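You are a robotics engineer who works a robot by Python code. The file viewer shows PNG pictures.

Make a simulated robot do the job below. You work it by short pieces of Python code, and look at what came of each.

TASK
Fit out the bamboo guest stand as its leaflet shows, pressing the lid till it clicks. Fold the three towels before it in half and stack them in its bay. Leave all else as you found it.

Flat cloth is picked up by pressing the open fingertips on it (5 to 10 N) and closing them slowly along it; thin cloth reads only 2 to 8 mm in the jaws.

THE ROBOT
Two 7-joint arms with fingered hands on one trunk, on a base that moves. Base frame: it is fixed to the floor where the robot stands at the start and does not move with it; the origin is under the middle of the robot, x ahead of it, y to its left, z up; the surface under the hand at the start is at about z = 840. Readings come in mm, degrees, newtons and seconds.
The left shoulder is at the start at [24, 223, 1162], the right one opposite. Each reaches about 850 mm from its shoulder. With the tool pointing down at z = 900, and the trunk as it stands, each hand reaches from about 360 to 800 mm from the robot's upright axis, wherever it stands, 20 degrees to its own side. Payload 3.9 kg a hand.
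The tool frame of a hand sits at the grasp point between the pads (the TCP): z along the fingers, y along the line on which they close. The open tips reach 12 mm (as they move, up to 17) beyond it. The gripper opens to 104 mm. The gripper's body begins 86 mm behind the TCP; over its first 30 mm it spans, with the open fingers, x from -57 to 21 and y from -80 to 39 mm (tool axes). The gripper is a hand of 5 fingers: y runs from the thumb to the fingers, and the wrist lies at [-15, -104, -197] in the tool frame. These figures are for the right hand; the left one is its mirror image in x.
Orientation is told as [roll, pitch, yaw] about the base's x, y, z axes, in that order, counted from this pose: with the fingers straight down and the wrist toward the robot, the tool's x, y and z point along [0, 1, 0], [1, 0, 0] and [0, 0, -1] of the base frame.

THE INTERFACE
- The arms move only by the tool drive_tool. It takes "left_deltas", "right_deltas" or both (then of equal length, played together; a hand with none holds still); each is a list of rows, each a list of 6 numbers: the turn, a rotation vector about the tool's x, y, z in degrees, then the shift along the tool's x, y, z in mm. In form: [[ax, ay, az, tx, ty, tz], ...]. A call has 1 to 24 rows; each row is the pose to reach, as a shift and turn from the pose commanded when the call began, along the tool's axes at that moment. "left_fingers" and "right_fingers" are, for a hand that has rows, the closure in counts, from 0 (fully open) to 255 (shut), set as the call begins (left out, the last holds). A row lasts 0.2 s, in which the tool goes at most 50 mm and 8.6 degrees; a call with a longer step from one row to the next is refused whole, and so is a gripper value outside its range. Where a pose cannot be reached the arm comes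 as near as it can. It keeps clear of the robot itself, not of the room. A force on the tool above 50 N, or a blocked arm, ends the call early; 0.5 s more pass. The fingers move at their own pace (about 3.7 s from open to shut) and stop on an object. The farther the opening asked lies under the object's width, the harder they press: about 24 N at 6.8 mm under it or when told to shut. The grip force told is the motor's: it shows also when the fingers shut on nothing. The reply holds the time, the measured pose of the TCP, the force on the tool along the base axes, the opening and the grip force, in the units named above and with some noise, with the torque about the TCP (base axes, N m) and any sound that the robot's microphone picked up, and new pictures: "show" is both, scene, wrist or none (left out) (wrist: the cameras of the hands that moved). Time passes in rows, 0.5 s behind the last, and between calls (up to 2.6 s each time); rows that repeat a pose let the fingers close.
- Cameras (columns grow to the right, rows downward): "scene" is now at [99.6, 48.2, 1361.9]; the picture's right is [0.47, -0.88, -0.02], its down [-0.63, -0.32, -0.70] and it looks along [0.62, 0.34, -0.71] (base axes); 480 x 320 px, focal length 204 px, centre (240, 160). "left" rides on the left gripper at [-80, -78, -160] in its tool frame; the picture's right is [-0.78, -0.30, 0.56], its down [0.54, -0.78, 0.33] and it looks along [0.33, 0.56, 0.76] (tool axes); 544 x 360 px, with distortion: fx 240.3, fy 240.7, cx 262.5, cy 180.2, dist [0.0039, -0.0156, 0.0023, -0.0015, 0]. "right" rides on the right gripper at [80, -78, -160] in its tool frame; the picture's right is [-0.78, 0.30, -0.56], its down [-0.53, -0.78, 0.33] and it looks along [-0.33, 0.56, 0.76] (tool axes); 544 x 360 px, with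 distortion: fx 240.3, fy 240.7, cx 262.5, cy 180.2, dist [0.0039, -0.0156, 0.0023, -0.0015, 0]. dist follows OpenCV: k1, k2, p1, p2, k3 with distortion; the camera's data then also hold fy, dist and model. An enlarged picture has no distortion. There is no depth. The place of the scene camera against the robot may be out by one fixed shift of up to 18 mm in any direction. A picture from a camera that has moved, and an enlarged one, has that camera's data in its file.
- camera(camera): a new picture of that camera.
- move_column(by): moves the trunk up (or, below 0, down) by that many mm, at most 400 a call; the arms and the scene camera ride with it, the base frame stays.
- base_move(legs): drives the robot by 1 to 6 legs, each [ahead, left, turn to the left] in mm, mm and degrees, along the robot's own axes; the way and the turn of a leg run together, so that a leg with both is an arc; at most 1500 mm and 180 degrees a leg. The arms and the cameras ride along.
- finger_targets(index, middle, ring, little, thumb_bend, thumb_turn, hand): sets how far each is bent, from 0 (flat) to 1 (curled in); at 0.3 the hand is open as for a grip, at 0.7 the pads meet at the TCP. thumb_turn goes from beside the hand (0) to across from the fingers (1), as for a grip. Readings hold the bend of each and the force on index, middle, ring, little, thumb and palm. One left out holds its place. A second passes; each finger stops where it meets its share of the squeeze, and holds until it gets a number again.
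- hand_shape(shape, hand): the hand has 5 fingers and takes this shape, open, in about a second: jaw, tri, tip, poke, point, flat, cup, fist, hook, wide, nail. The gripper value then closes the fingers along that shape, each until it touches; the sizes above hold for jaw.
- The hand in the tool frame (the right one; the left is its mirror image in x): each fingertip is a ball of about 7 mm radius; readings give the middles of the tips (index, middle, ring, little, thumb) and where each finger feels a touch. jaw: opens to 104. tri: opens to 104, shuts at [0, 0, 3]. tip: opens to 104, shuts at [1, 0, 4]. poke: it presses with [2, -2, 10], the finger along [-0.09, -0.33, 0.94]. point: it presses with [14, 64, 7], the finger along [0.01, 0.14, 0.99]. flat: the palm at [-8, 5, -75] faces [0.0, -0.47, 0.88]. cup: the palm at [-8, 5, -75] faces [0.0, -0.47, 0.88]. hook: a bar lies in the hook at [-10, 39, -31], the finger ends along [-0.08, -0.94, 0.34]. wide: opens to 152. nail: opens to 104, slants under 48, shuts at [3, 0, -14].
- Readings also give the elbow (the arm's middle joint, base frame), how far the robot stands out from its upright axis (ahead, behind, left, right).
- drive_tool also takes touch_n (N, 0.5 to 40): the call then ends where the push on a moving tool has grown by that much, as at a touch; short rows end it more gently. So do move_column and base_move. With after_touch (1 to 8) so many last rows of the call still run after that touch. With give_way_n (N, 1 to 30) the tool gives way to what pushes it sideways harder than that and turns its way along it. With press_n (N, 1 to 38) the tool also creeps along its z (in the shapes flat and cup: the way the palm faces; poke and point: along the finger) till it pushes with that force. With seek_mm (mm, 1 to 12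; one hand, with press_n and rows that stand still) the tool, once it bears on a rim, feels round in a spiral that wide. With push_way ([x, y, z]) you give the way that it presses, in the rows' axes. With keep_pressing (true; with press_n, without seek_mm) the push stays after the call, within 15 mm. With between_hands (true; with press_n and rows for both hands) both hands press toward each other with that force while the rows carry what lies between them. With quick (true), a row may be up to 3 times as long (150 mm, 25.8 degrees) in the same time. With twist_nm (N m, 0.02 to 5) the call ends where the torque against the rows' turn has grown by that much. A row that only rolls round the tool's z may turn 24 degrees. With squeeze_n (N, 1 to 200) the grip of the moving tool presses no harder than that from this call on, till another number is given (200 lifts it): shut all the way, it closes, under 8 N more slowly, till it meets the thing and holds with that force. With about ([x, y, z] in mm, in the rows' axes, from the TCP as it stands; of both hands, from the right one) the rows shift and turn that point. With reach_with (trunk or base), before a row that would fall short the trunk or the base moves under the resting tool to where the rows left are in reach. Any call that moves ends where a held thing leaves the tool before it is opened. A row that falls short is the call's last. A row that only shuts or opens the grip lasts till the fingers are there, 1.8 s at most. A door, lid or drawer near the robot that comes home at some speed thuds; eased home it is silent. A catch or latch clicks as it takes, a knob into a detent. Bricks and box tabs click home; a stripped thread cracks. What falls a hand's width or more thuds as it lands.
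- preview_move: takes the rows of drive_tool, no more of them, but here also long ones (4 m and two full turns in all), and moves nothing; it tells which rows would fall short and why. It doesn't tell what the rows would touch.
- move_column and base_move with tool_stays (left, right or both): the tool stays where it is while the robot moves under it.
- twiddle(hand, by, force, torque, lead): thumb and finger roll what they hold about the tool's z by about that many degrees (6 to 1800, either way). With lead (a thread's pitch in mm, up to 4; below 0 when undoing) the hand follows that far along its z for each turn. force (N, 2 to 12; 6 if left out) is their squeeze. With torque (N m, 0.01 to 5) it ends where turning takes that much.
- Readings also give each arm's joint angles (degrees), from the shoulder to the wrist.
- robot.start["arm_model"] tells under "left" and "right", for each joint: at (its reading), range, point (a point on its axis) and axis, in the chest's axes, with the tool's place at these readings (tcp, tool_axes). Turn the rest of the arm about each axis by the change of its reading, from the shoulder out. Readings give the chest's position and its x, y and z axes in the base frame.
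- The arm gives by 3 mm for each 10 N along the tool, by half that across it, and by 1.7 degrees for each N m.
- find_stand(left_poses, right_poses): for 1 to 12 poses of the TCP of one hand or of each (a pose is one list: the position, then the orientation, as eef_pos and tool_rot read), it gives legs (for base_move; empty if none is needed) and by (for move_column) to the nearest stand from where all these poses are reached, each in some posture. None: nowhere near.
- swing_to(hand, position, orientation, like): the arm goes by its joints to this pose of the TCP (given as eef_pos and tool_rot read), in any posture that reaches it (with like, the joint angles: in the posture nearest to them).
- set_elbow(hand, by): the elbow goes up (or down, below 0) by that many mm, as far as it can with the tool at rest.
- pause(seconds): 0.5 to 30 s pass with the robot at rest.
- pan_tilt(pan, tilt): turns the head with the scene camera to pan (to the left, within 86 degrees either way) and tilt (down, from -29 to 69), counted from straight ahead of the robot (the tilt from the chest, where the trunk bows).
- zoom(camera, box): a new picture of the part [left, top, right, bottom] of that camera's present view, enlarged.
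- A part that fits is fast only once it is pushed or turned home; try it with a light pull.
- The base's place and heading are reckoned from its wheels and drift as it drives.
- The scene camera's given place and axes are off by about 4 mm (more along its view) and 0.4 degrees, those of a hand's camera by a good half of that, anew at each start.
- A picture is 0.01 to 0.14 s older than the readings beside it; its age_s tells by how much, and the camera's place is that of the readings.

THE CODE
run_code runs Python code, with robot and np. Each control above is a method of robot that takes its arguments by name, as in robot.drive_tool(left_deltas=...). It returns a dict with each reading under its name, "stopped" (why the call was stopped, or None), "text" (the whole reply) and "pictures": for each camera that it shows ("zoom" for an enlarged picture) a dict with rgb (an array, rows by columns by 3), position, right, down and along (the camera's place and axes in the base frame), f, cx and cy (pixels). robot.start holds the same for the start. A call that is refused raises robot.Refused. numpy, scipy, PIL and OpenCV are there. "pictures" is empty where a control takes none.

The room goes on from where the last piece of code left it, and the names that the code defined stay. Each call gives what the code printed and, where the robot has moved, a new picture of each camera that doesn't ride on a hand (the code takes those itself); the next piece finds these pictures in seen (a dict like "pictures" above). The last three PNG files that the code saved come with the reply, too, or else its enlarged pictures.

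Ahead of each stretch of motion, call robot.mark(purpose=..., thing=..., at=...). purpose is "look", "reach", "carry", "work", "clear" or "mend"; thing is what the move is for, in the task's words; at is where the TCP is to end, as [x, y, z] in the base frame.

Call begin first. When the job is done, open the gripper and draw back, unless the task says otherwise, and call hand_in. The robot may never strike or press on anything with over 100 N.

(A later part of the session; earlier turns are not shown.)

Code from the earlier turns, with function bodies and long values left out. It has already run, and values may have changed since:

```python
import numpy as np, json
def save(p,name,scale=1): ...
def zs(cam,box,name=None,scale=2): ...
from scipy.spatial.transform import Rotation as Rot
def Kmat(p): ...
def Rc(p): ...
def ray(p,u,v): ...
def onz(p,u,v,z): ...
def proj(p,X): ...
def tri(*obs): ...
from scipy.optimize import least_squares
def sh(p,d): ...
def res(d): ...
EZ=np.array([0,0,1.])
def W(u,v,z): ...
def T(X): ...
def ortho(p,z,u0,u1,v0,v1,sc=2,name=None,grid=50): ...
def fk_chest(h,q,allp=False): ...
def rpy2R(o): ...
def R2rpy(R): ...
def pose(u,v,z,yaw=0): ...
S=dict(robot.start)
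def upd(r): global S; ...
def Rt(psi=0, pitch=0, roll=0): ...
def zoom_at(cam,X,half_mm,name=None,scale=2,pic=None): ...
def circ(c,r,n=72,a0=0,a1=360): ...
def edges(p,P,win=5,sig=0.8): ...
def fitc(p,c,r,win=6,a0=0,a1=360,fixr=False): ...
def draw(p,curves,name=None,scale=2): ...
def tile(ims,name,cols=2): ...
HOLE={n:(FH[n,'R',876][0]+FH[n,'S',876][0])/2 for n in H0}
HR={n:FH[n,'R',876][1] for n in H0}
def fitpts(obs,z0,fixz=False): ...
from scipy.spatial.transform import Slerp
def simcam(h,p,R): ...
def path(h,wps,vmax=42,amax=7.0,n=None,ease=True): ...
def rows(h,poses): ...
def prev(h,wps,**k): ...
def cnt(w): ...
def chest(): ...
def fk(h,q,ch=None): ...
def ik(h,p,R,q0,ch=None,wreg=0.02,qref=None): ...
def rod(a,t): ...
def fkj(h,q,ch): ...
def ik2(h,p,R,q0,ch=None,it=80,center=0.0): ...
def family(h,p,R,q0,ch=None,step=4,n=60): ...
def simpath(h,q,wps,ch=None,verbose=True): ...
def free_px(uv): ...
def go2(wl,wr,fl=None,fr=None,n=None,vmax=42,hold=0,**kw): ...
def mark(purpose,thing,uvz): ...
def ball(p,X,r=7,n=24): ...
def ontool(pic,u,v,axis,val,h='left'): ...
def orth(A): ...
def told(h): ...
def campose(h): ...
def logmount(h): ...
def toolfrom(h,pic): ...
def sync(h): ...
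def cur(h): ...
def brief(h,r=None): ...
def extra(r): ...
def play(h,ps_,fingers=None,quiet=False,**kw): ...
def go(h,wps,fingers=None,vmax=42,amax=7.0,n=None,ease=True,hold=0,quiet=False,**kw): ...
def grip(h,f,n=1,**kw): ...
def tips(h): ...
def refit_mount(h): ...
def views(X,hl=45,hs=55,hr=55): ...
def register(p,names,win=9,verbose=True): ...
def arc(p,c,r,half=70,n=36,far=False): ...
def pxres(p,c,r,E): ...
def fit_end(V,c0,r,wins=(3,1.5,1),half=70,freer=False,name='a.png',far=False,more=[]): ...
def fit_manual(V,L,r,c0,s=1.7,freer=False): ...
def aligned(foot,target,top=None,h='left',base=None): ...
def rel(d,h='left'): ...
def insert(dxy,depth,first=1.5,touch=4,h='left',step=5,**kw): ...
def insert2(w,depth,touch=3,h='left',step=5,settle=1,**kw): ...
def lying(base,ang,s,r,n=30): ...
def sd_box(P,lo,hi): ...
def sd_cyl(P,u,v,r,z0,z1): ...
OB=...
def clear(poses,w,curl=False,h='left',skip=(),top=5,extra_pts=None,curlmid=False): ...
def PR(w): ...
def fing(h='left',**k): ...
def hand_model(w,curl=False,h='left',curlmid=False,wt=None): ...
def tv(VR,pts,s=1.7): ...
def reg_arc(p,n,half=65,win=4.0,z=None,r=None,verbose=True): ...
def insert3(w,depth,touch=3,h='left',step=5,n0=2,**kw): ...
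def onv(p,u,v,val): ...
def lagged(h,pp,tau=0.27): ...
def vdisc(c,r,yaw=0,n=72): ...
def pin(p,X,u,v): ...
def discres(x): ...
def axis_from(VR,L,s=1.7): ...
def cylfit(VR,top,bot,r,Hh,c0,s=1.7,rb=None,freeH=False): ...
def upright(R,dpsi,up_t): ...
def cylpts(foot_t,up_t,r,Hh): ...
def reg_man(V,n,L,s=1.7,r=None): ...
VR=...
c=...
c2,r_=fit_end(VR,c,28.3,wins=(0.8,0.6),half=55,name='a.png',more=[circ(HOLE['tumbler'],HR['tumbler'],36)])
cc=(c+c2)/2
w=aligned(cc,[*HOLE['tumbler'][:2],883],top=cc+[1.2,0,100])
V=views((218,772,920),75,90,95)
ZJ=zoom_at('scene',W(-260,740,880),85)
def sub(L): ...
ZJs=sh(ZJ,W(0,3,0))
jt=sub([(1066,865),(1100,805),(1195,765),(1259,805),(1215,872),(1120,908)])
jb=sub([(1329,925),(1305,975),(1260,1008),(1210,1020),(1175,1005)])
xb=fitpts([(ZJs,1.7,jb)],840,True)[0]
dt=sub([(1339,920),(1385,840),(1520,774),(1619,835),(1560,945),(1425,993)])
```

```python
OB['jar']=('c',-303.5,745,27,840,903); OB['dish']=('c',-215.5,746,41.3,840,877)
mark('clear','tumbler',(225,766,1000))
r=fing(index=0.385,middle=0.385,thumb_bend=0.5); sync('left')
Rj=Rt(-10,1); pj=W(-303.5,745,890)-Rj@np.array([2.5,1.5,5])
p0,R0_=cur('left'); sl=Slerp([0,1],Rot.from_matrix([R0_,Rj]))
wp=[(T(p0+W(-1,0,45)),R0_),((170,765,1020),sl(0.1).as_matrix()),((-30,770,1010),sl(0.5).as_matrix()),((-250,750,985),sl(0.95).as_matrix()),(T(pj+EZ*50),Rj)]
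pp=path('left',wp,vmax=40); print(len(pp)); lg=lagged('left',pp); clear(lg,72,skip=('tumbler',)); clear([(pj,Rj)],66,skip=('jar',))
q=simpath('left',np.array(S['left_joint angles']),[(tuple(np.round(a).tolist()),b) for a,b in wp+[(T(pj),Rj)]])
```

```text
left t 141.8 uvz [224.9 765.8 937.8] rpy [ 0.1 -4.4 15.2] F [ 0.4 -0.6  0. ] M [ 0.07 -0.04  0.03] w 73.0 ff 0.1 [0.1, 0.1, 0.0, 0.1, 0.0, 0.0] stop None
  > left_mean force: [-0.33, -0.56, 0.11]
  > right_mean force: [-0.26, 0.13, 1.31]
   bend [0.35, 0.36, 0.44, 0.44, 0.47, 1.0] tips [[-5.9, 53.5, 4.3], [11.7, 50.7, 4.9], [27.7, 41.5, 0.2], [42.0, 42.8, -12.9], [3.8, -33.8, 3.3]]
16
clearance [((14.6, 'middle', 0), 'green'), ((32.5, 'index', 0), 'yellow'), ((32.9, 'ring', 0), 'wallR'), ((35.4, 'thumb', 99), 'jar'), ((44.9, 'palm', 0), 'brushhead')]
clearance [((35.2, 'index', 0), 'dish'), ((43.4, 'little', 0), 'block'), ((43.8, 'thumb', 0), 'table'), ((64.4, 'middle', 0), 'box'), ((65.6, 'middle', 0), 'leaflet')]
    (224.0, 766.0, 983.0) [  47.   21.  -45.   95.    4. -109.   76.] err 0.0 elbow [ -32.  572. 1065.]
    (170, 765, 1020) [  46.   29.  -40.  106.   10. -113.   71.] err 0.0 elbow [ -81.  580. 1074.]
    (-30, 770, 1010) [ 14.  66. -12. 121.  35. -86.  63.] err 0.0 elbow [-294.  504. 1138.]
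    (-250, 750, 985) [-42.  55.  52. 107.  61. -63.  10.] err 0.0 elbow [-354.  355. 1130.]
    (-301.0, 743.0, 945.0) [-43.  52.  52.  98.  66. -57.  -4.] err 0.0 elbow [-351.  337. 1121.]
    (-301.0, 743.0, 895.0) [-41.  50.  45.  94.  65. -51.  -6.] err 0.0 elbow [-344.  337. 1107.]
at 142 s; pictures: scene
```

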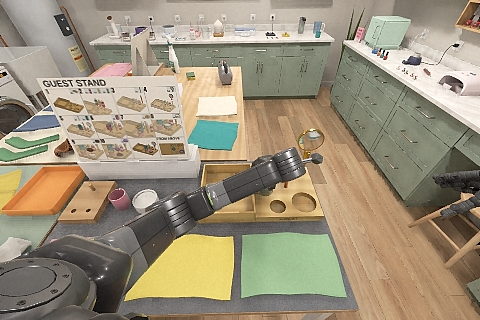

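```python
mark('reach','jar',wp[-1][0])
r=go('left',wp,vmax=40); print(S['left_joint angles'],T(S['left_elbow']))
ZL=zoom_at('left',W(-303,745,880),65); V=[zoom_at('scene',W(270,790,920),110)]
tile([draw(ZL,[circ((-303.5,745,z),26.8) for z in (840,903)],scale=1.7),draw(V[0],[],scale=1.7)],'a.png')
c,r_,e=fitc(ZL,(-303.5,745,903),26.8,8); print(c,r_,e)
```

```text
left t 146.4 uvz [-300.1  744.5  944. ] rpy [ -0.2  -1.1 -10.1] F [ 0.1 -0.3  0. ] M [ 0.03 -0.03  0.02] w 67.8 ff 0.0 [0.0, 0.1, 0.1, 0.1, 0.0, 0.0] stop None
   cam-derived [-300.1  744.5  943.7] cmd [-301.3  743.   945. ]
[-39.4, 49.9, 52.0, 98.5, 64.1, -60.5, -4.9] [-346.8  339.7 1105. ]
[-304.7  746.5  903. ] 26.724498675777216 0.07844742350125067
at 146 s; pictures: scene, a.png
```

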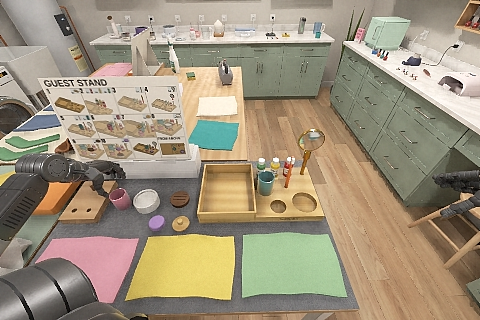

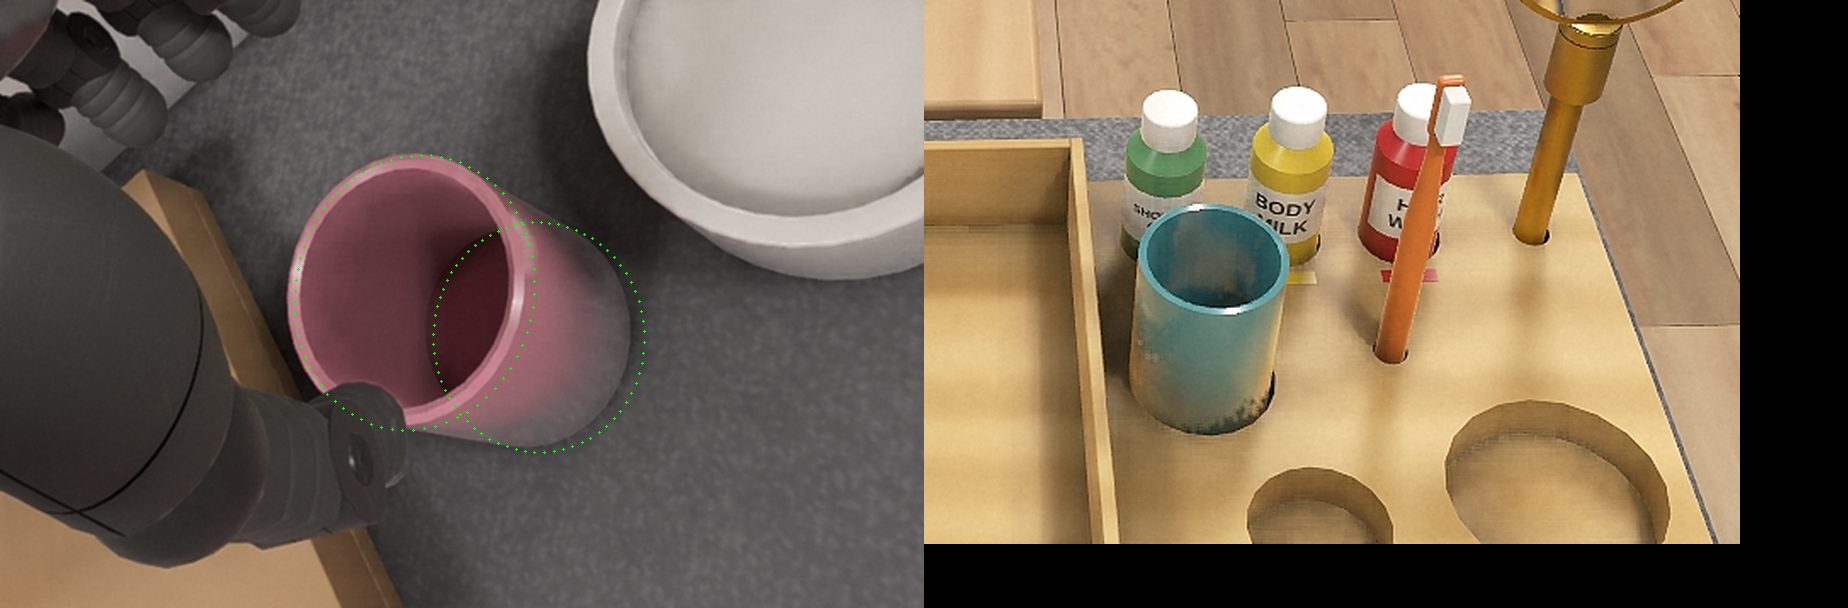

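```python
sync('left'); pj=W(-305,746.3,888)-Rj@np.array([2.5,2.3,5])
mark('reach','jar',T(pj))
r=go('left',[(T(pj+EZ*30),Rj),(T(pj),Rj)],vmax=11,fingers=cnt(62)); print(S['left_fingertips'])
r=fing(index=0.7,middle=0.7,thumb_bend=0.7)
ZL=zoom_at('left',W(-303,745,880),65); tile([draw(ZL,[circ((-306,747.3,z),26.8) for z in (840,900)],scale=1.7)],'a.png',1)
```

```text
left t 148.0 uvz [-303.9  743.8  893.3] rpy [  0.2  -1.  -10.2] F [ 0.4 -0.3  0. ] M [ 0.06 -0.02  0.04] w 62.3 ff 0.1 [0.0, 0.0, 0.1, 0.0, 0.0, 0.0] stop None
   cam-derived [-303.9  743.6  893.1] cmd [-303.   743.5  893. ]
[[-6.3, 38.3, 3.8], [11.7, 38.4, 4.6], [27.8, 39.0, 0.2], [41.9, 40.4, -12.2], [-0.5, -39.4, 3.0]]
left t 149.1 uvz [-303.7  743.2  895.8] rpy [  0.3  -1.1 -10.2] F [ 0.  -2.4  3.9] M [ 0.05 -0.04  0.05] w 47.3 ff 6.6 [2.5, 3.5, 0.0, 0.1, 8.1, 0.0] stop None
  > left_mean force: [-0.95, -0.6, 1.43]
  > left_touch: [[-7.2, 30.9, 7.1], [11.8, 31.3, 7.8], -, -, [3.0, -19.6, 5.5]]
  > right_mean force: [-0.27, 0.15, 1.2]
   bend [0.45, 0.45, 0.46, 0.46, 0.62, 1.0] tips [[-9.9, 36.0, 6.9], [13.3, 37.0, 7.8], [27.8, 39.0, 0.2], [41.9, 40.4, -12.2], [2.0, -25.6, 5.1]]
at 149 s; pictures: scene, a.png
```

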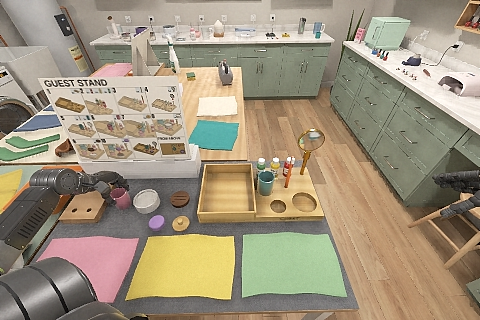

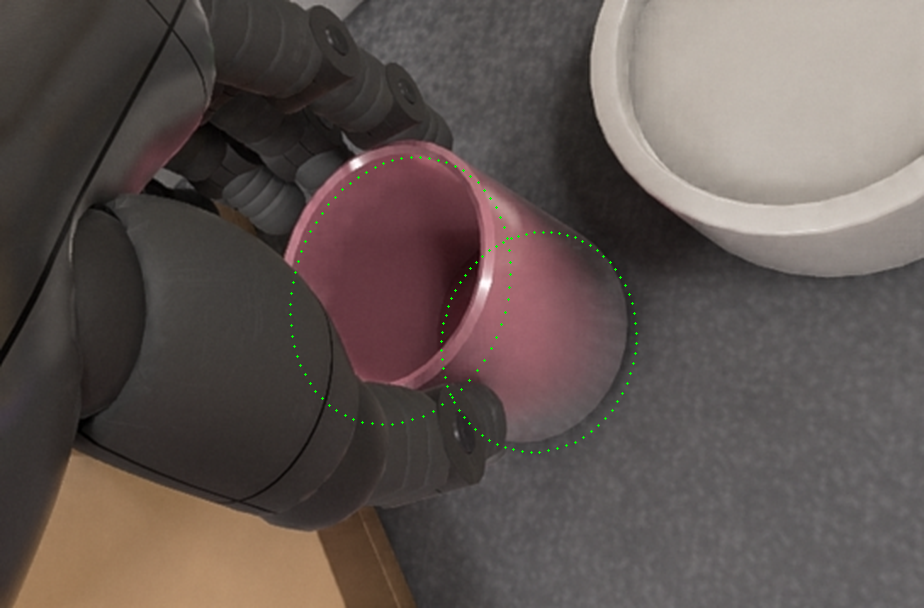

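```python
sync('left'); p0,R0_=cur('left'); foot_t=R0_.T@(W(-305.5,748,841)-p0); up_t=R0_.T@W(0,6,100); up_t/=np.linalg.norm(up_t)
Rj2=upright(R0_,-50,up_t); pf=W(*HOLE['jar'][:2],890)-Rj2@foot_t+W(2,1,0); sl=Slerp([0,1],Rot.from_matrix([R0_,Rj2]))
wp=[(T(p0+W(0,-1,50)),R0_),((-250,745,980),sl(.1).as_matrix()),((-30,735,995),sl(.5).as_matrix()),((170,685,1000),sl(.95).as_matrix()),(T(pf+W(-4,-4,38)),Rj2),(T(pf),Rj2)]
held=cylpts(foot_t,up_t,26.7,60)
pp=path('left',wp,vmax=38); print(len(pp)); clear(lagged('left',pp)[10:],60,skip=('jar',),extra_pts=held); clear([(pf-EZ*36,Rj2)],72,skip=('jar',))
q=simpath('left',np.array(S['left_joint angles']),[(tuple(np.round(a).tolist()),b) for a,b in wp]); prev('left',wp+[(T(pf-EZ*36),Rj2)])
```

```text
19
clearance [((15.2, 'held', 105), 'deck'), ((16.9, 'little', 100), 'tumbler'), ((18.2, 'held', 4), 'dish'), ((24.0, 'held', 0), 'table'), ((26.7, 'ring', 95), 'brushhead')]
clearance [((14.6, 'little', 0), 'tumbler'), ((18.3, 'thumb', 0), 'deck'), ((22.0, 'thumb', 0), 'wallF'), ((22.0, 'thumb', 0), 'wallR'), ((31.0, 'ring', 0), 'brush')]
    (-304.0, 742.0, 946.0) [-40.  50.  52.  98.  64. -60.  -6.] err 0.0 elbow [-346.  337. 1106.]
    (-250, 745, 980) [-39.  53.  52. 106.  64. -64.  -1.] err 0.0 elbow [-350.  351. 1116.]
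    (-30, 735, 995) [-18.  72.  13. 120.  59. -56.  23.] err 0.0 elbow [-341.  456. 1172.]
    (170, 685, 1000) [ 30.  48. -30. 120.  49. -73.  16.] err 0.0 elbow [-205.  541. 1080.]
    (248.0, 689.0, 982.0) [ 37.  35. -38. 110.  42. -74.  15.] err 0.0 elbow [-131.  557. 1058.]
    (252.0, 693.0, 944.0) [ 34.  34. -39. 106.  39. -69.  13.] err 0.0 elbow [-131.  546. 1046.]
19 every row is in reach
left fingertips at the last pose, as now bent (base frame): [[755.0, 89.0, 902.0], [768.0, 108.0, 901.0], [777.0, 120.0, 909.0], [784.0, 132.0, 922.0], [708.0, 131.0, 899.0]]
at 149 s; pictures: scene
```

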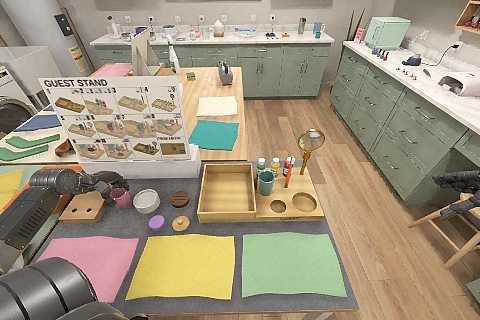

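```python
mark('carry','jar',T(pf))
r=go('left',wp,vmax=36); print(S['left_joint angles'],T(S['left_elbow']))
V=views((255,698,905),62,75,75); tile([draw(p,[],scale=1.7) for p in V],'a.png')
```

```text
left t 154.3 uvz [251.3 694.  942. ] rpy [  0.5  -4.7 -60.2] F [ 0.4 -0.5 -0.7] M [ 0.08 -0.02  0.04] w 47.3 ff 7.4 [3.4, 4.1, 0.0, 0.0, 7.5, 0.0] stop None
   cam-derived [251.2 694.1 941.8] cmd [251.9 692.9 944.2]
  > left_touch: [[-8.1, 32.3, 4.4], [11.8, 32.6, 7.8], -, -, [2.7, -18.5, 4.9]]
[34.1, 34.7, -39.3, 106.6, 39.6, -68.2, 13.4] [-134.8  546.9 1046. ]
at 154 s; pictures: scene, a.png
```

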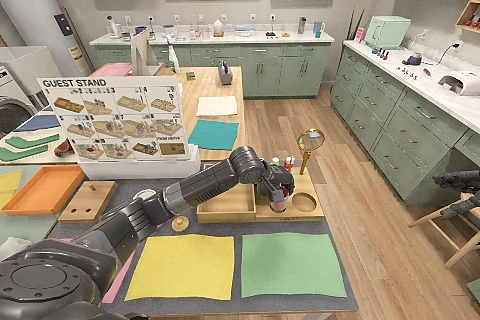

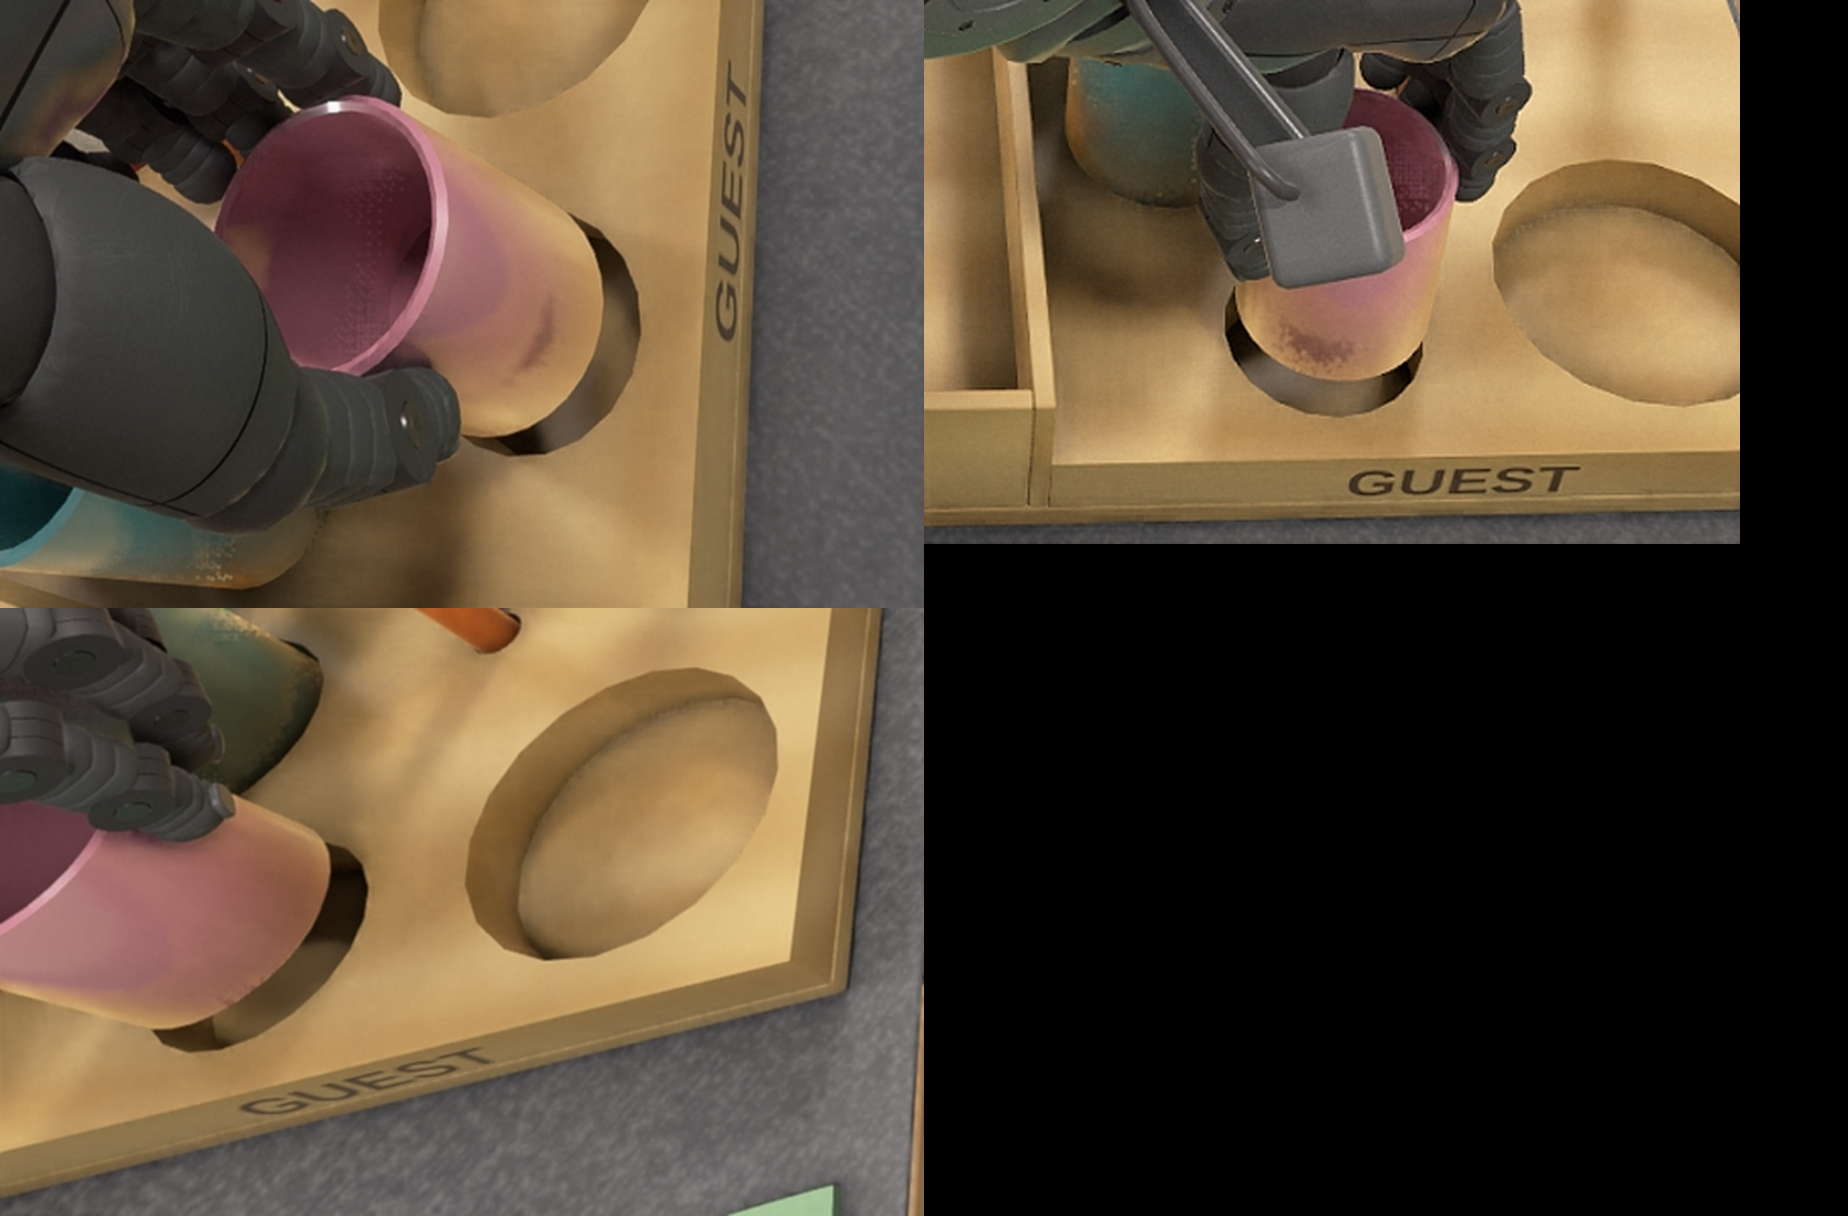

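```python
VR=reg_man(V,'jar',[[(598,230),(628,265),(641,325),(625,385),(585,435),(540,455),(500,453)],[(1226,335),(1245,378),(1290,408),(1340,417),(1390,403),(1420,365)],[(352,848),(368,885),(350,940),(305,995),(250,1037),(195,1052),(160,1044)]])
c,top=cylfit(VR,[[(218,225),(250,155),(310,107),(365,96),(415,125),(447,200),(430,290),(390,350)],[(1385,88),(1435,120),(1457,170),(1435,225)],[(103,838),(60,892),(5,932)]],[[(590,235),(603,285),(592,350),(555,405),(510,432),(470,436)],[(1238,315),(1265,355),(1320,378),(1370,377),(1415,350)],[(328,850),(325,895),(290,955),(235,1005),(170,1029)]],26.6,60,(255,698,889),freeH=True)
c2,r_=fit_end(VR,c,26.6,wins=(0.8,0.6),half=55,name='a.png',freer=True,more=[circ(HOLE['jar'],HR['jar'],36)]); print(HOLE['jar']-c2)
```

```text
reg [2.1 1.3] 0.25
   reg [ 1.1 -0.5] 0.42
   reg [ 0.8 -0.8] 0.95
cyl [256.2 700.3 888.3  -2.4  -0.2  60.5] max res 2.83
end [255.9 699.9 888.4] r 26.5 res [0.11, 0.64, 0.11]
[ -0.9  -1.5 -12.4]
at 154 s; pictures: a.png
```

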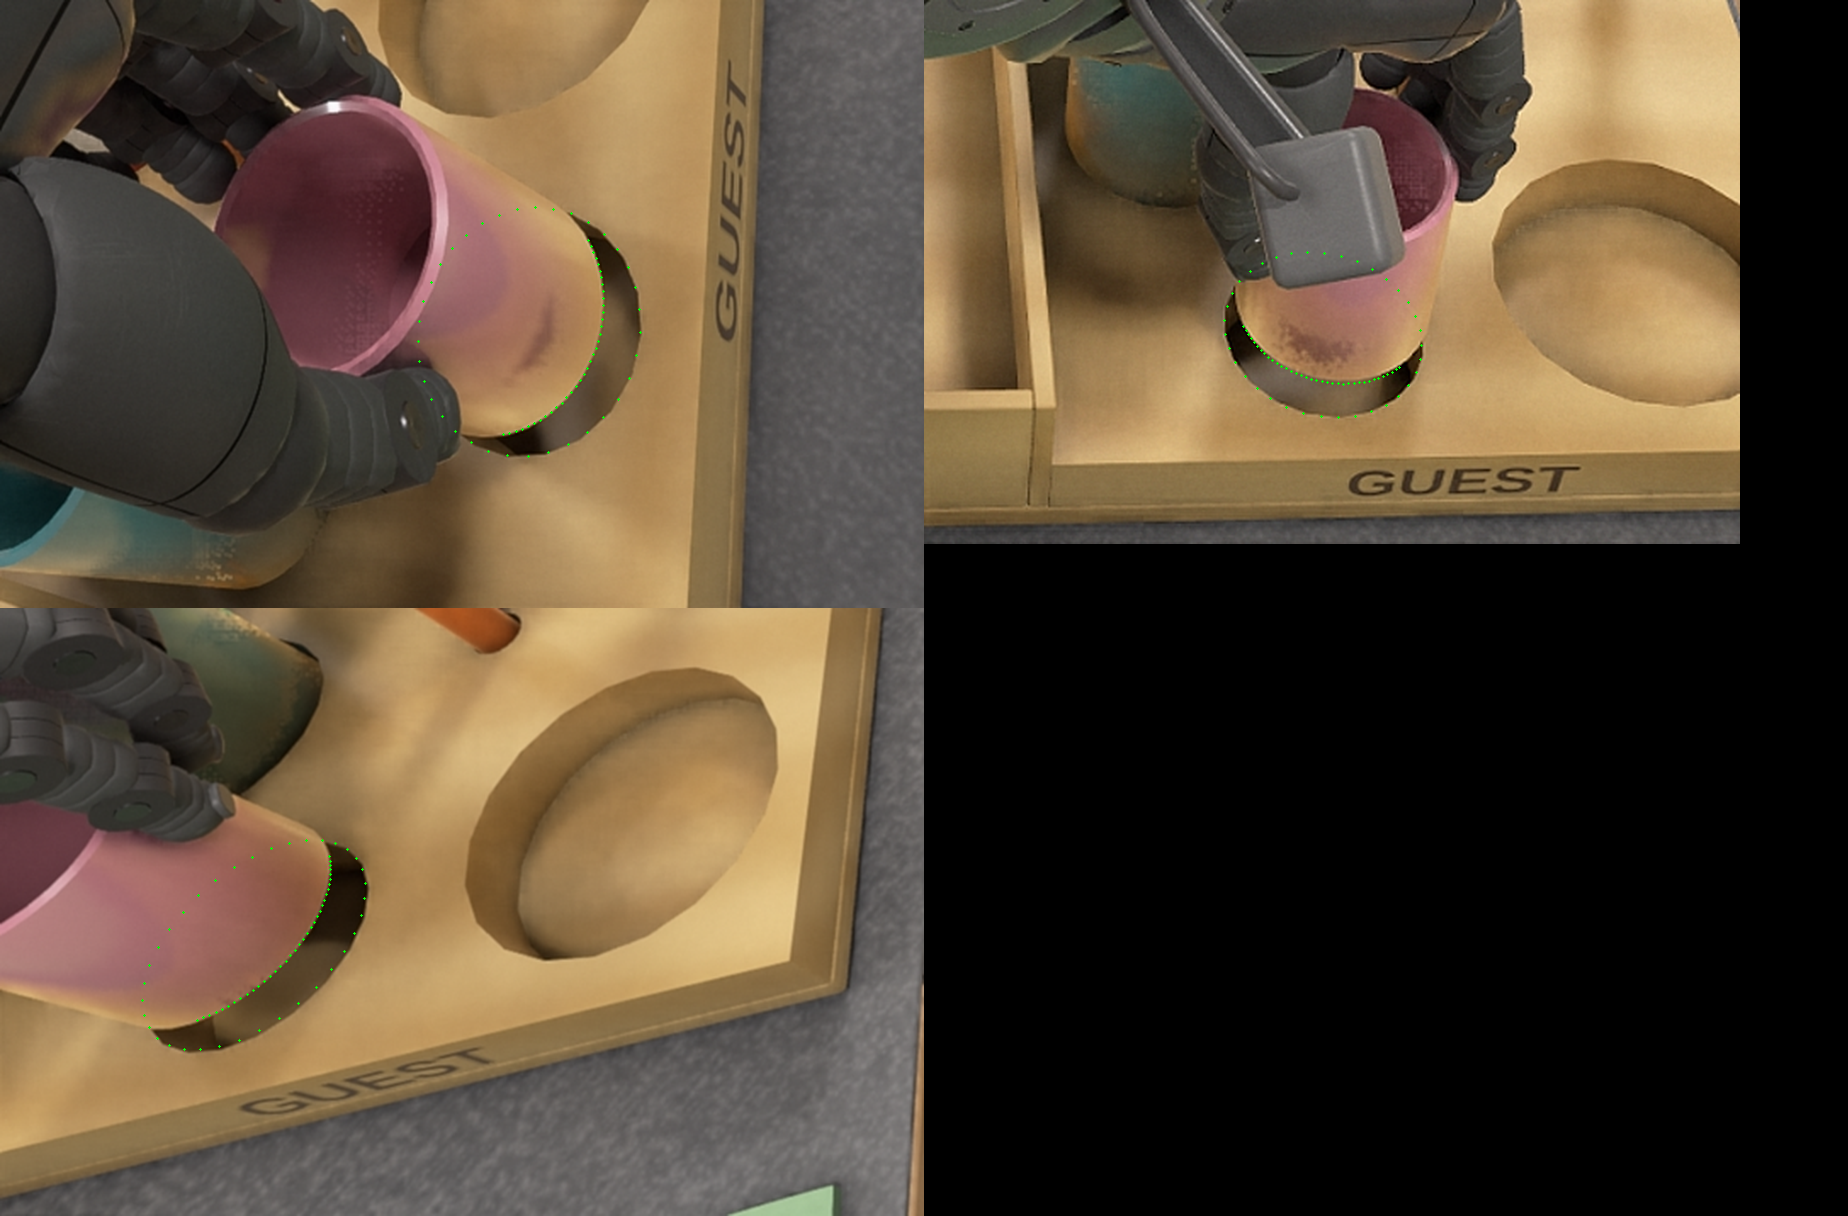

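```python
sync('left'); cc=(c+c2)/2; w=aligned(cc,[*HOLE['jar'][:2],882],top=cc+[-1.8,0,100]); print(w[0])
mark('carry','jar',w[0]-[0,0,28])
r=insert3(w,31,touch=3.5,n0=1)
V=views((255,698,905),62,75,75)
ZJ=zoom_at('scene',W(-78,657,860),45)
tile([draw(p,[],scale=1.7) for p in list(V)+[ZJ]],'a.png')
```

```text
[251.1 692.4 935.5]
left t 156.9 uvz [251.8 693.  908.1] rpy [  1.1  -3.5 -60.2] F [ 0.5 -0.7  0.9] M [ 0.07 -0.06  0.05] w 47.3 ff 7.5 [3.3, 4.2, 0.0, 0.0, 7.4, 0.0] stop stopped in row 9 (left hand): the force on the tool changed by as much as was asked; the commanded pose now lies on the row's line, as far along as the tool got
   cam-derived [251.7 693.1 907.9] cmd [251.7 693.1 907.9]
  > left_touch: [[-8.0, 31.9, 4.9], [12.4, 33.0, 7.7], -, -, [4.1, -19.6, 4.9]]
  > stopped in row 9 (left hand): the force on the tool changed by as much as was asked; the commanded pose now lies on the row's line, as far along as the tool got
at 157 s; pictures: scene, a.png
```

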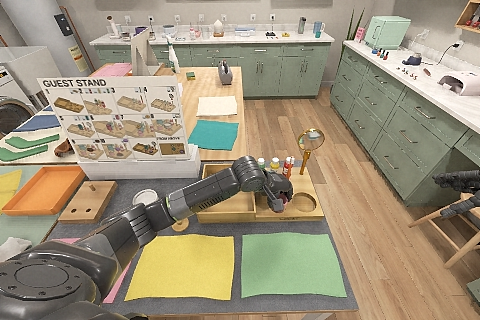

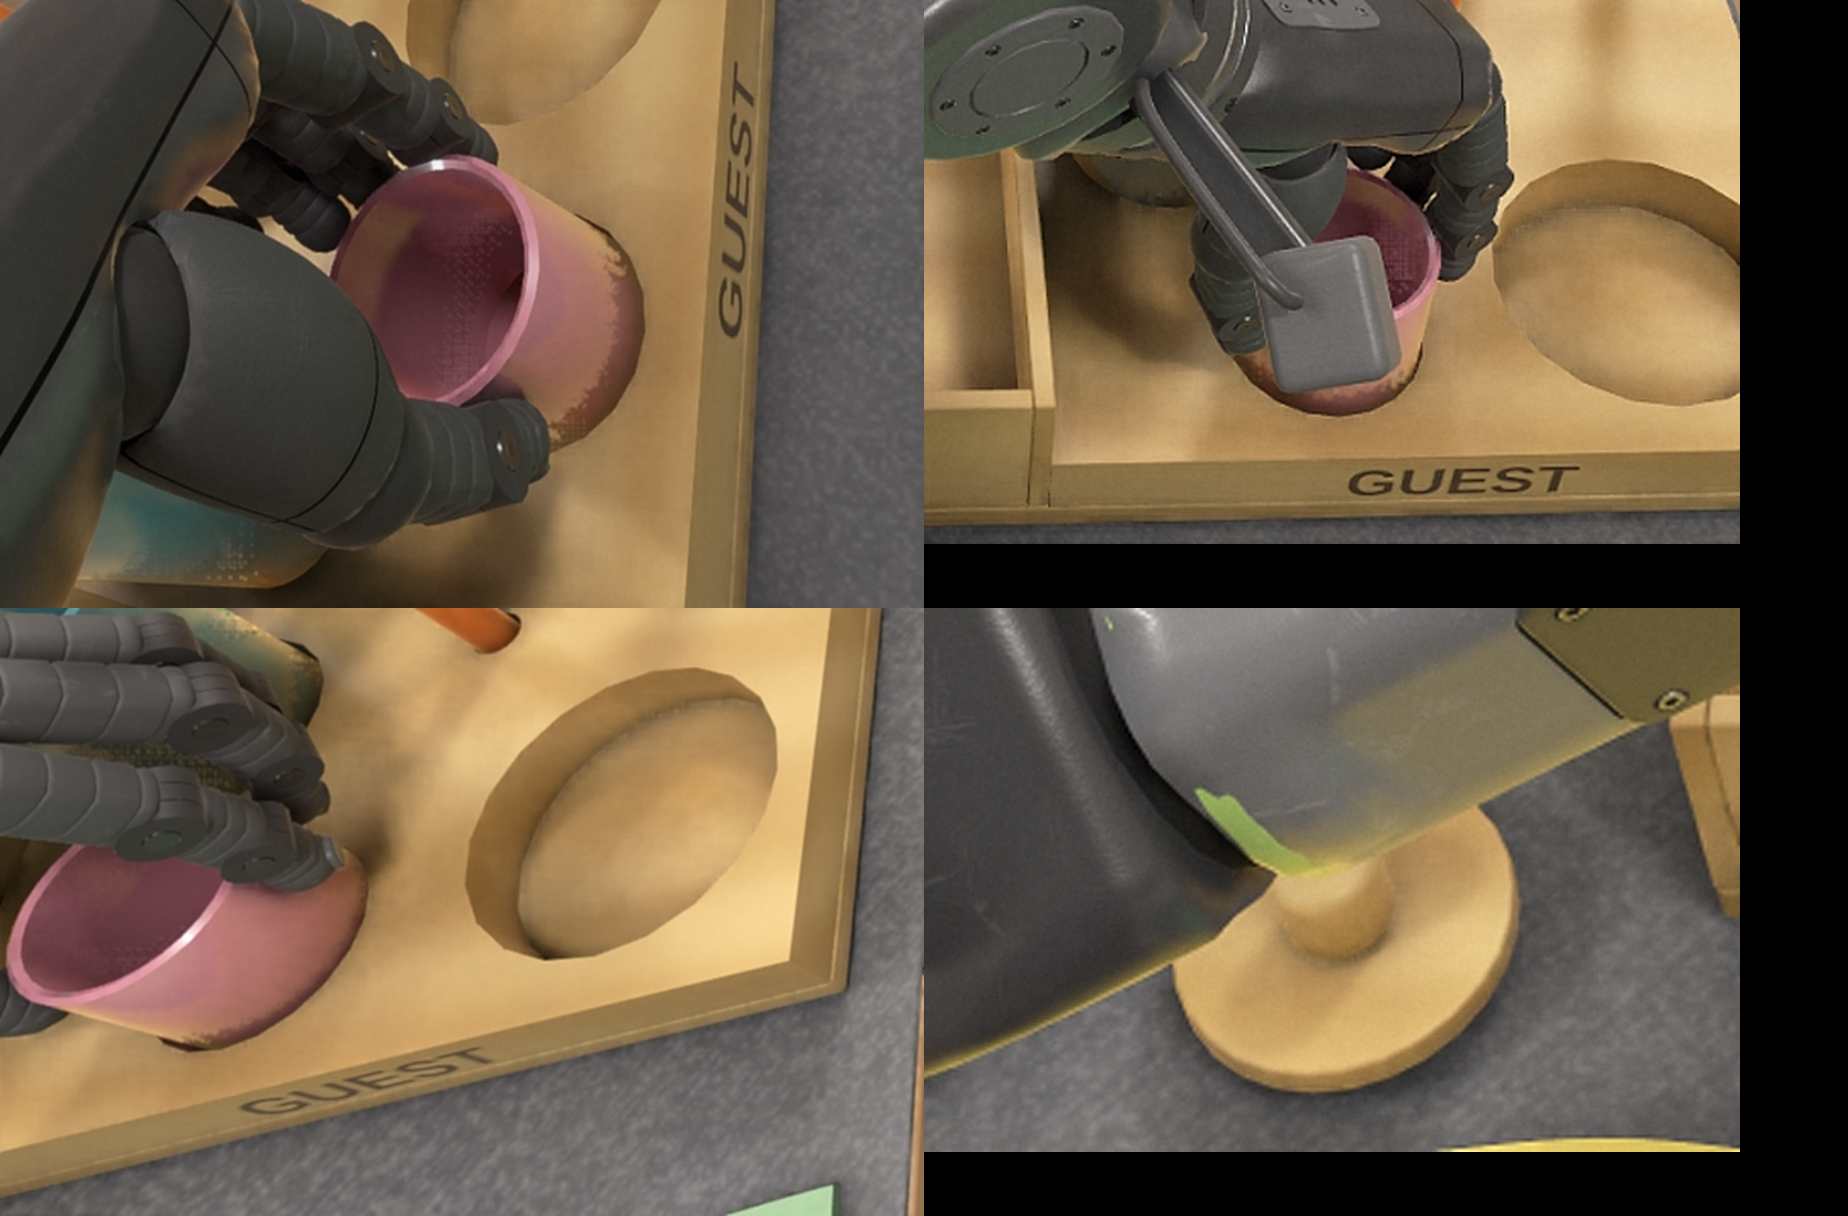

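```python
V=views((255,698.4,905),55,70,60)
tile([draw(p,[circ((255,698.4,914.5),26.5,36)],scale=1.7) for p in V],'a.png')
z=zoom_at('scene',W(-78,657.5,855),50,'b.png',2)
z2=zoom_at('scene',W(-150,700,855),130,'c.png',2)
```

```text
at 157 s; pictures: a.png, b.png, c.png
```

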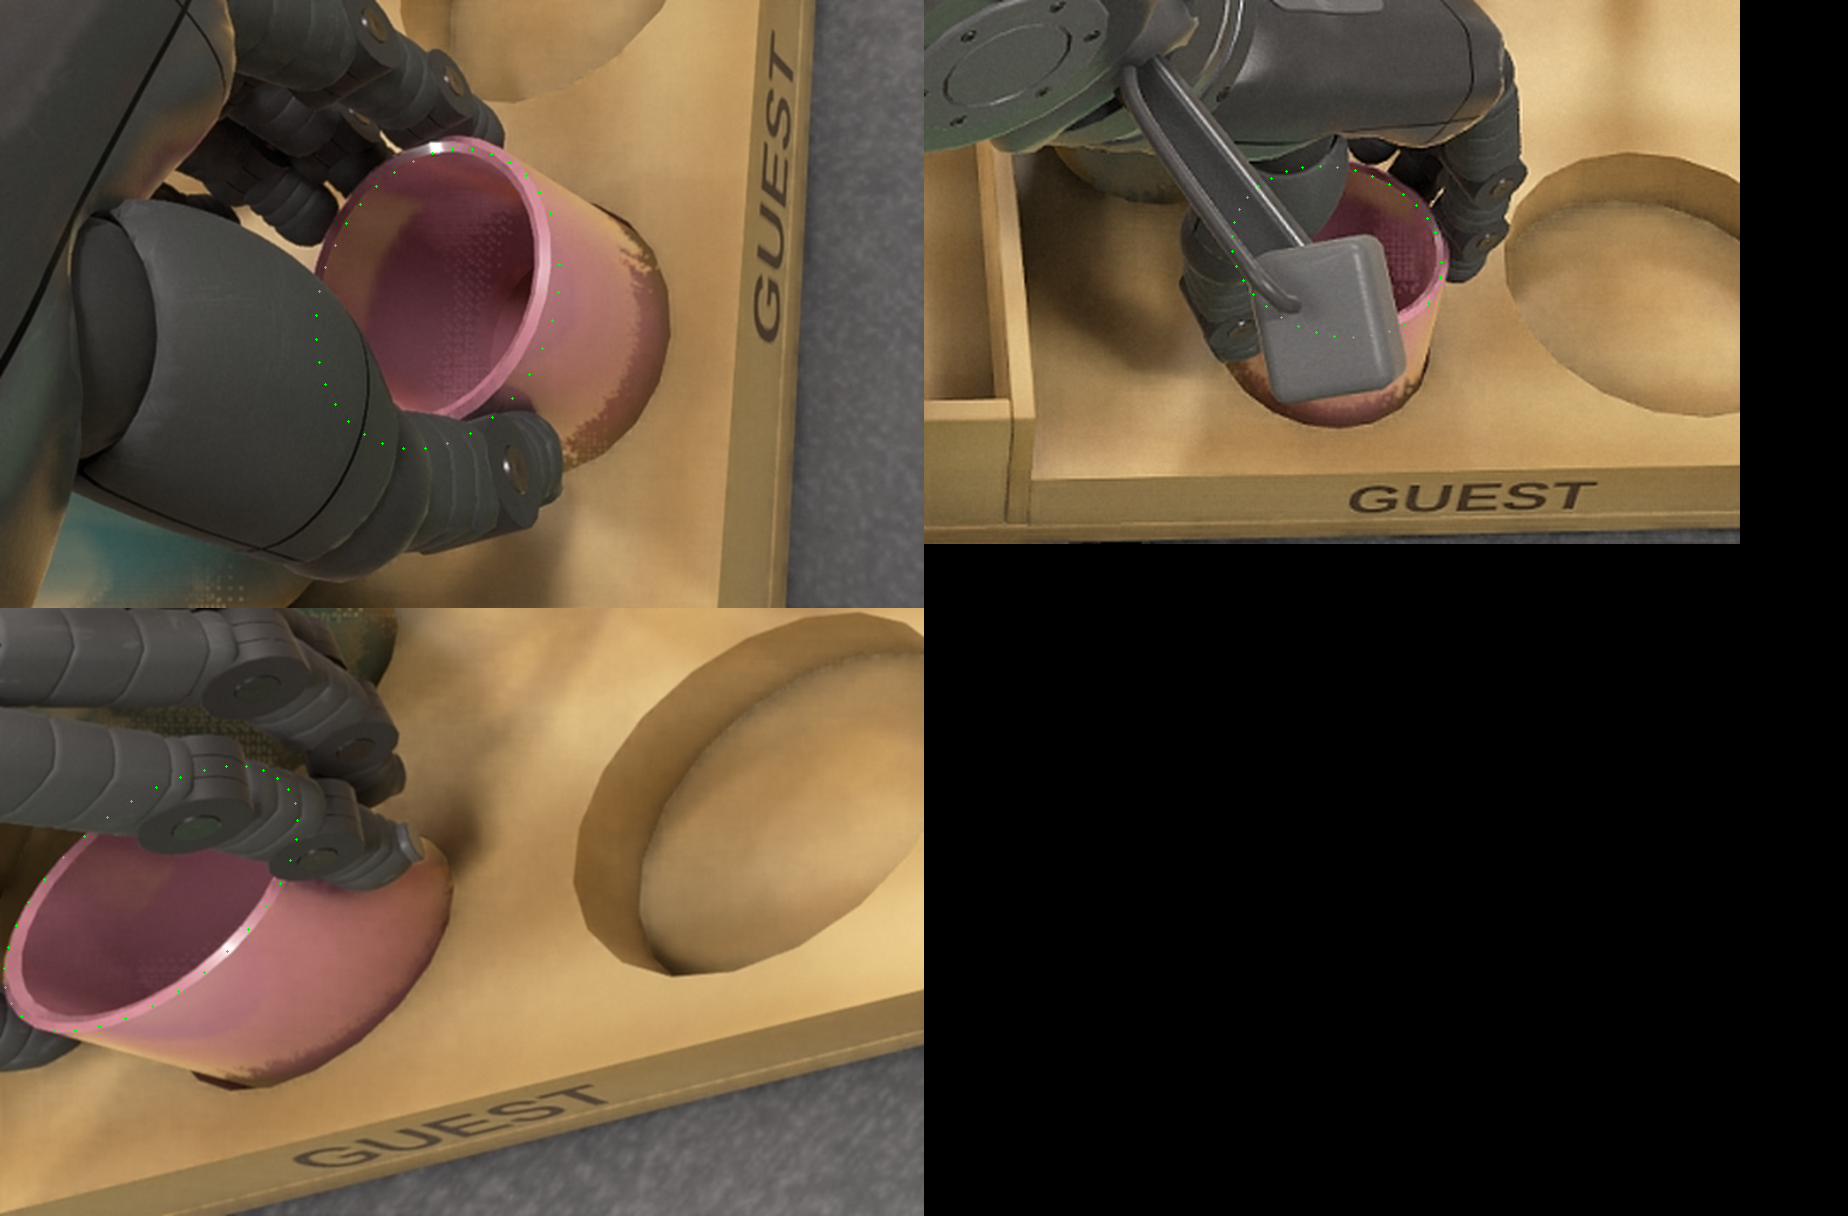

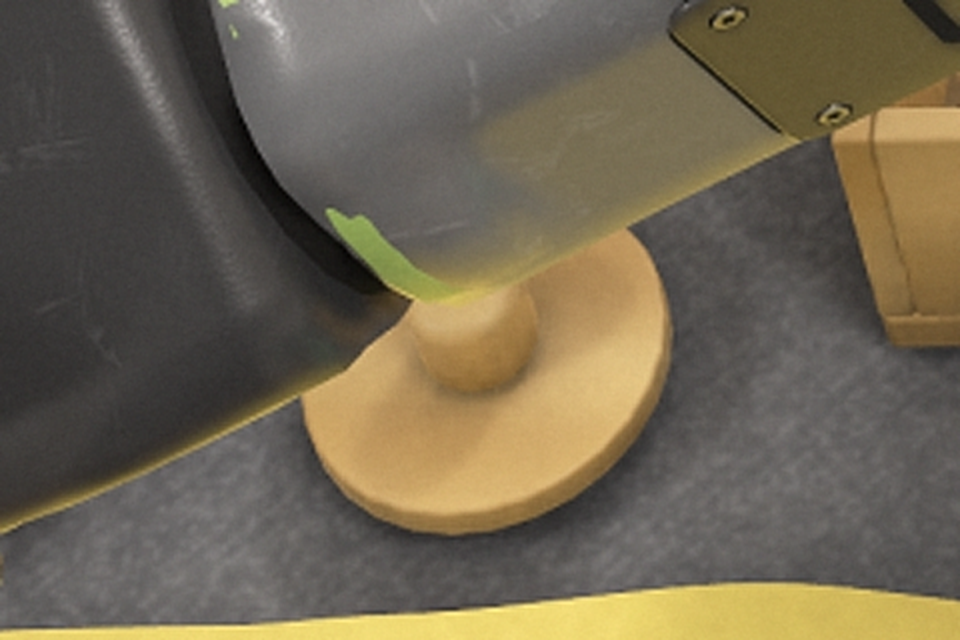

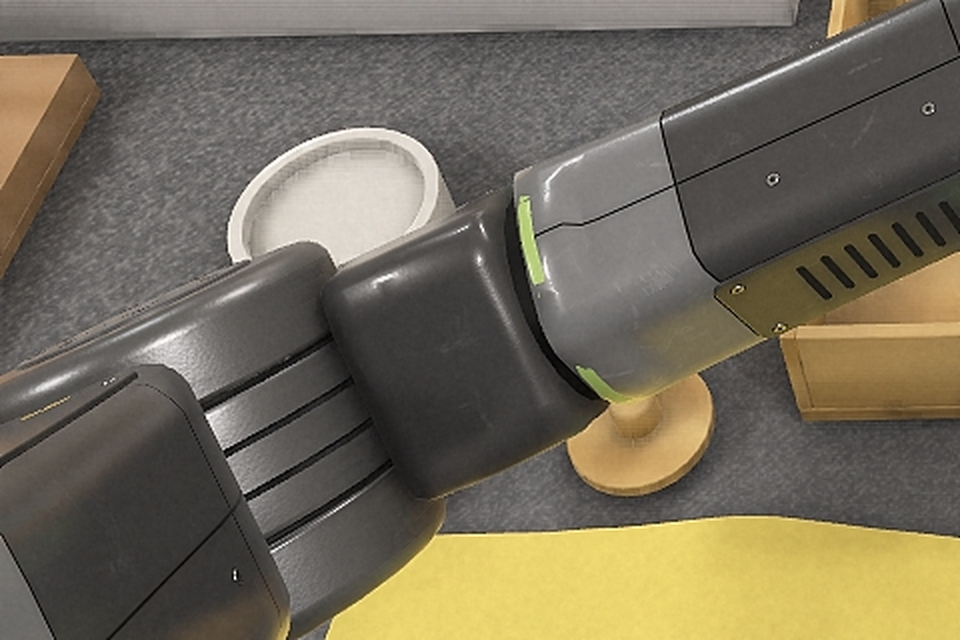

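```python
OB['jar']=('c',255,698.4,27,854,915)
for psi in (0,-15,-30,-45):
    print('lid pick',psi,end=' '); clear([(W(-78,657.5,866),Rt(psi))],30,skip=('lid','table'))
for psi in (-30,-45,-60,-75):
    print('lid on jar',psi,end=' '); clear([(W(255,698.4,932),Rt(psi))],18,skip=('jar',))
q=np.array(S['left_joint angles'])
simpath('left',q,[((251,690,965),Rt(-60)),((120,640,985),Rt(-45)),((-70,650,940),Rt(-20)),((-78,657,866),Rt(-20))])
```

```text
lid pick 0 clearance [((18.7, 'little', 0), 'soap'), ((35.1, 'middle', 0), 'drain'), ((43.2, 'index', 0), 'wallL'), ((48.6, 'index', 0), 'wallF'), ((63.9, 'little', 0), 'dish')]
lid pick -15 clearance [((27.6, 'little', 0), 'soap'), ((33.3, 'ring', 0), 'drain'), ((34.1, 'index', 0), 'wallL'), ((39.2, 'index', 0), 'wallF'), ((67.5, 'little', 0), 'dish')]
lid pick -30 clearance [((26.0, 'index', 0), 'wallL'), ((29.6, 'index', 0), 'wallF'), ((30.2, 'little', 0), 'drain'), ((38.7, 'little', 0), 'soap'), ((73.2, 'little', 0), 'dish')]
lid pick -45 clearance [((19.4, 'index', 0), 'wallL'), ((20.9, 'index', 0), 'wallF'), ((26.5, 'little', 0), 'drain'), ((34.7, 'thumb', 0), 'soap'), ((81.8, 'little', 0), 'dish')]
lid on jar -30 clearance [((1.2, 'little', 0), 'tumbler'), ((37.2, 'middle', 0), 'brushhead'), ((38.7, 'middle', 0), 'brush'), ((44.8, 'index', 0), 'deck'), ((56.7, 'little', 0), 'wallR')]
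lid on jar -45 clearance [((0.6, 'little', 0), 'tumbler'), ((34.4, 'ring', 0), 'brushhead'), ((37.6, 'middle', 0), 'brush'), ((44.8, 'index', 0), 'deck'), ((63.1, 'thumb', 0), 'wallR')]
lid on jar -60 clearance [((5.9, 'little', 0), 'tumbler'), ((26.7, 'little', 0), 'brushhead'), ((33.5, 'ring', 0), 'brush'), ((44.8, 'index', 0), 'deck'), ((60.2, 'thumb', 0), 'wallR')]
lid on jar -75 clearance [((14.8, 'little', 0), 'tumbler'), ((15.3, 'little', 0), 'brushhead'), ((25.2, 'little', 0), 'brush'), ((44.8, 'index', 0), 'deck'), ((58.3, 'thumb', 0), 'wallR')]
    (251, 690, 965) [ 39.  34. -40. 106.  43. -76.  14.] err 0.0 elbow [-118.  562. 1059.]
    (120, 640, 985) [ 20.  54. -26. 133.  42. -80.  34.] err 0.0 elbow [-245.  515. 1086.]
    (-70, 650, 940) [-48.  63.  29. 135.  37. -58.  45.] err 0.0 elbow [-363.  379. 1163.]
    (-78, 657, 866) [-42.  62.  13. 125.  27. -49.  47.] err 0.0 elbow [-355.  379. 1142.]
at 157 s; pictures: none, as the robot has not moved
```

```python
for psi in (-60,-70):
    print('lid on jar',psi,end=' '); clear([(W(255,698.4,932),Rt(psi))],18,curl=True,skip=('jar',))
simpath('left',q,[((251,690,965),Rt(-60)),((120,660,985),Rt(-50)),((-80,655,930),Rt(-30)),((-78,657,866),Rt(-30))])
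mark('clear','pink jar',(251,690,965))
r=fing(index=0.41,middle=0.41,ring=0.43,little=0.45,thumb_bend=0.5)
V=views((255,698.4,905),55,70,60)
tile([draw(p,[circ((255,698.4,914.5),26.5,36)],scale=1.7) for p in V],'a.png')
```

```text
lid on jar -60 clearance [((4.3, 'little', 0), 'tumbler'), ((26.7, 'little', 0), 'brushhead'), ((34.1, 'little', 0), 'brush'), ((44.8, 'index', 0), 'deck'), ((60.2, 'thumb', 0), 'wallR')]
lid on jar -70 clearance [((5.2, 'little', 0), 'tumbler'), ((18.5, 'little', 0), 'brushhead'), ((27.4, 'little', 0), 'brush'), ((44.8, 'index', 0), 'deck'), ((58.8, 'thumb', 0), 'wallR')]
    (251, 690, 965) [ 39.  34. -40. 106.  43. -76.  14.] err 0.0 elbow [-118.  562. 1059.]
    (120, 660, 985) [ 22.  55. -26. 128.  47. -75.  26.] err 0.0 elbow [-247.  521. 1094.]
    (-80, 655, 930) [-52.  62.  33. 130.  47. -50.  27.] err 0.0 elbow [-366.  368. 1165.]
    (-78, 657, 866) [-44.  62.  16. 122.  37. -43.  30.] err 0.0 elbow [-358.  376. 1146.]
left t 158.2 uvz [251.4 692.6 907.6] rpy [  1.1  -3.5 -60.2] F [ 0.2 -0.7  0. ] M [ 0.06 -0.07  0.06] w 69.3 ff 0.1 [0.0, 0.0, 0.1, 0.1, 0.0, 0.1] stop None
  > left_mean force: [-0.36, -0.59, 0.24]
  > right_mean force: [-0.28, 0.2, 1.37]
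   bend [0.37, 0.4, 0.43, 0.45, 0.48, 1.0] tips [[-6.1, 48.7, 3.4], [11.2, 46.6, 4.7], [28.6, 43.0, -0.6], [42.8, 40.2, -11.5], [4.0, -34.5, 3.0]]
at 158 s; pictures: scene, a.png
```

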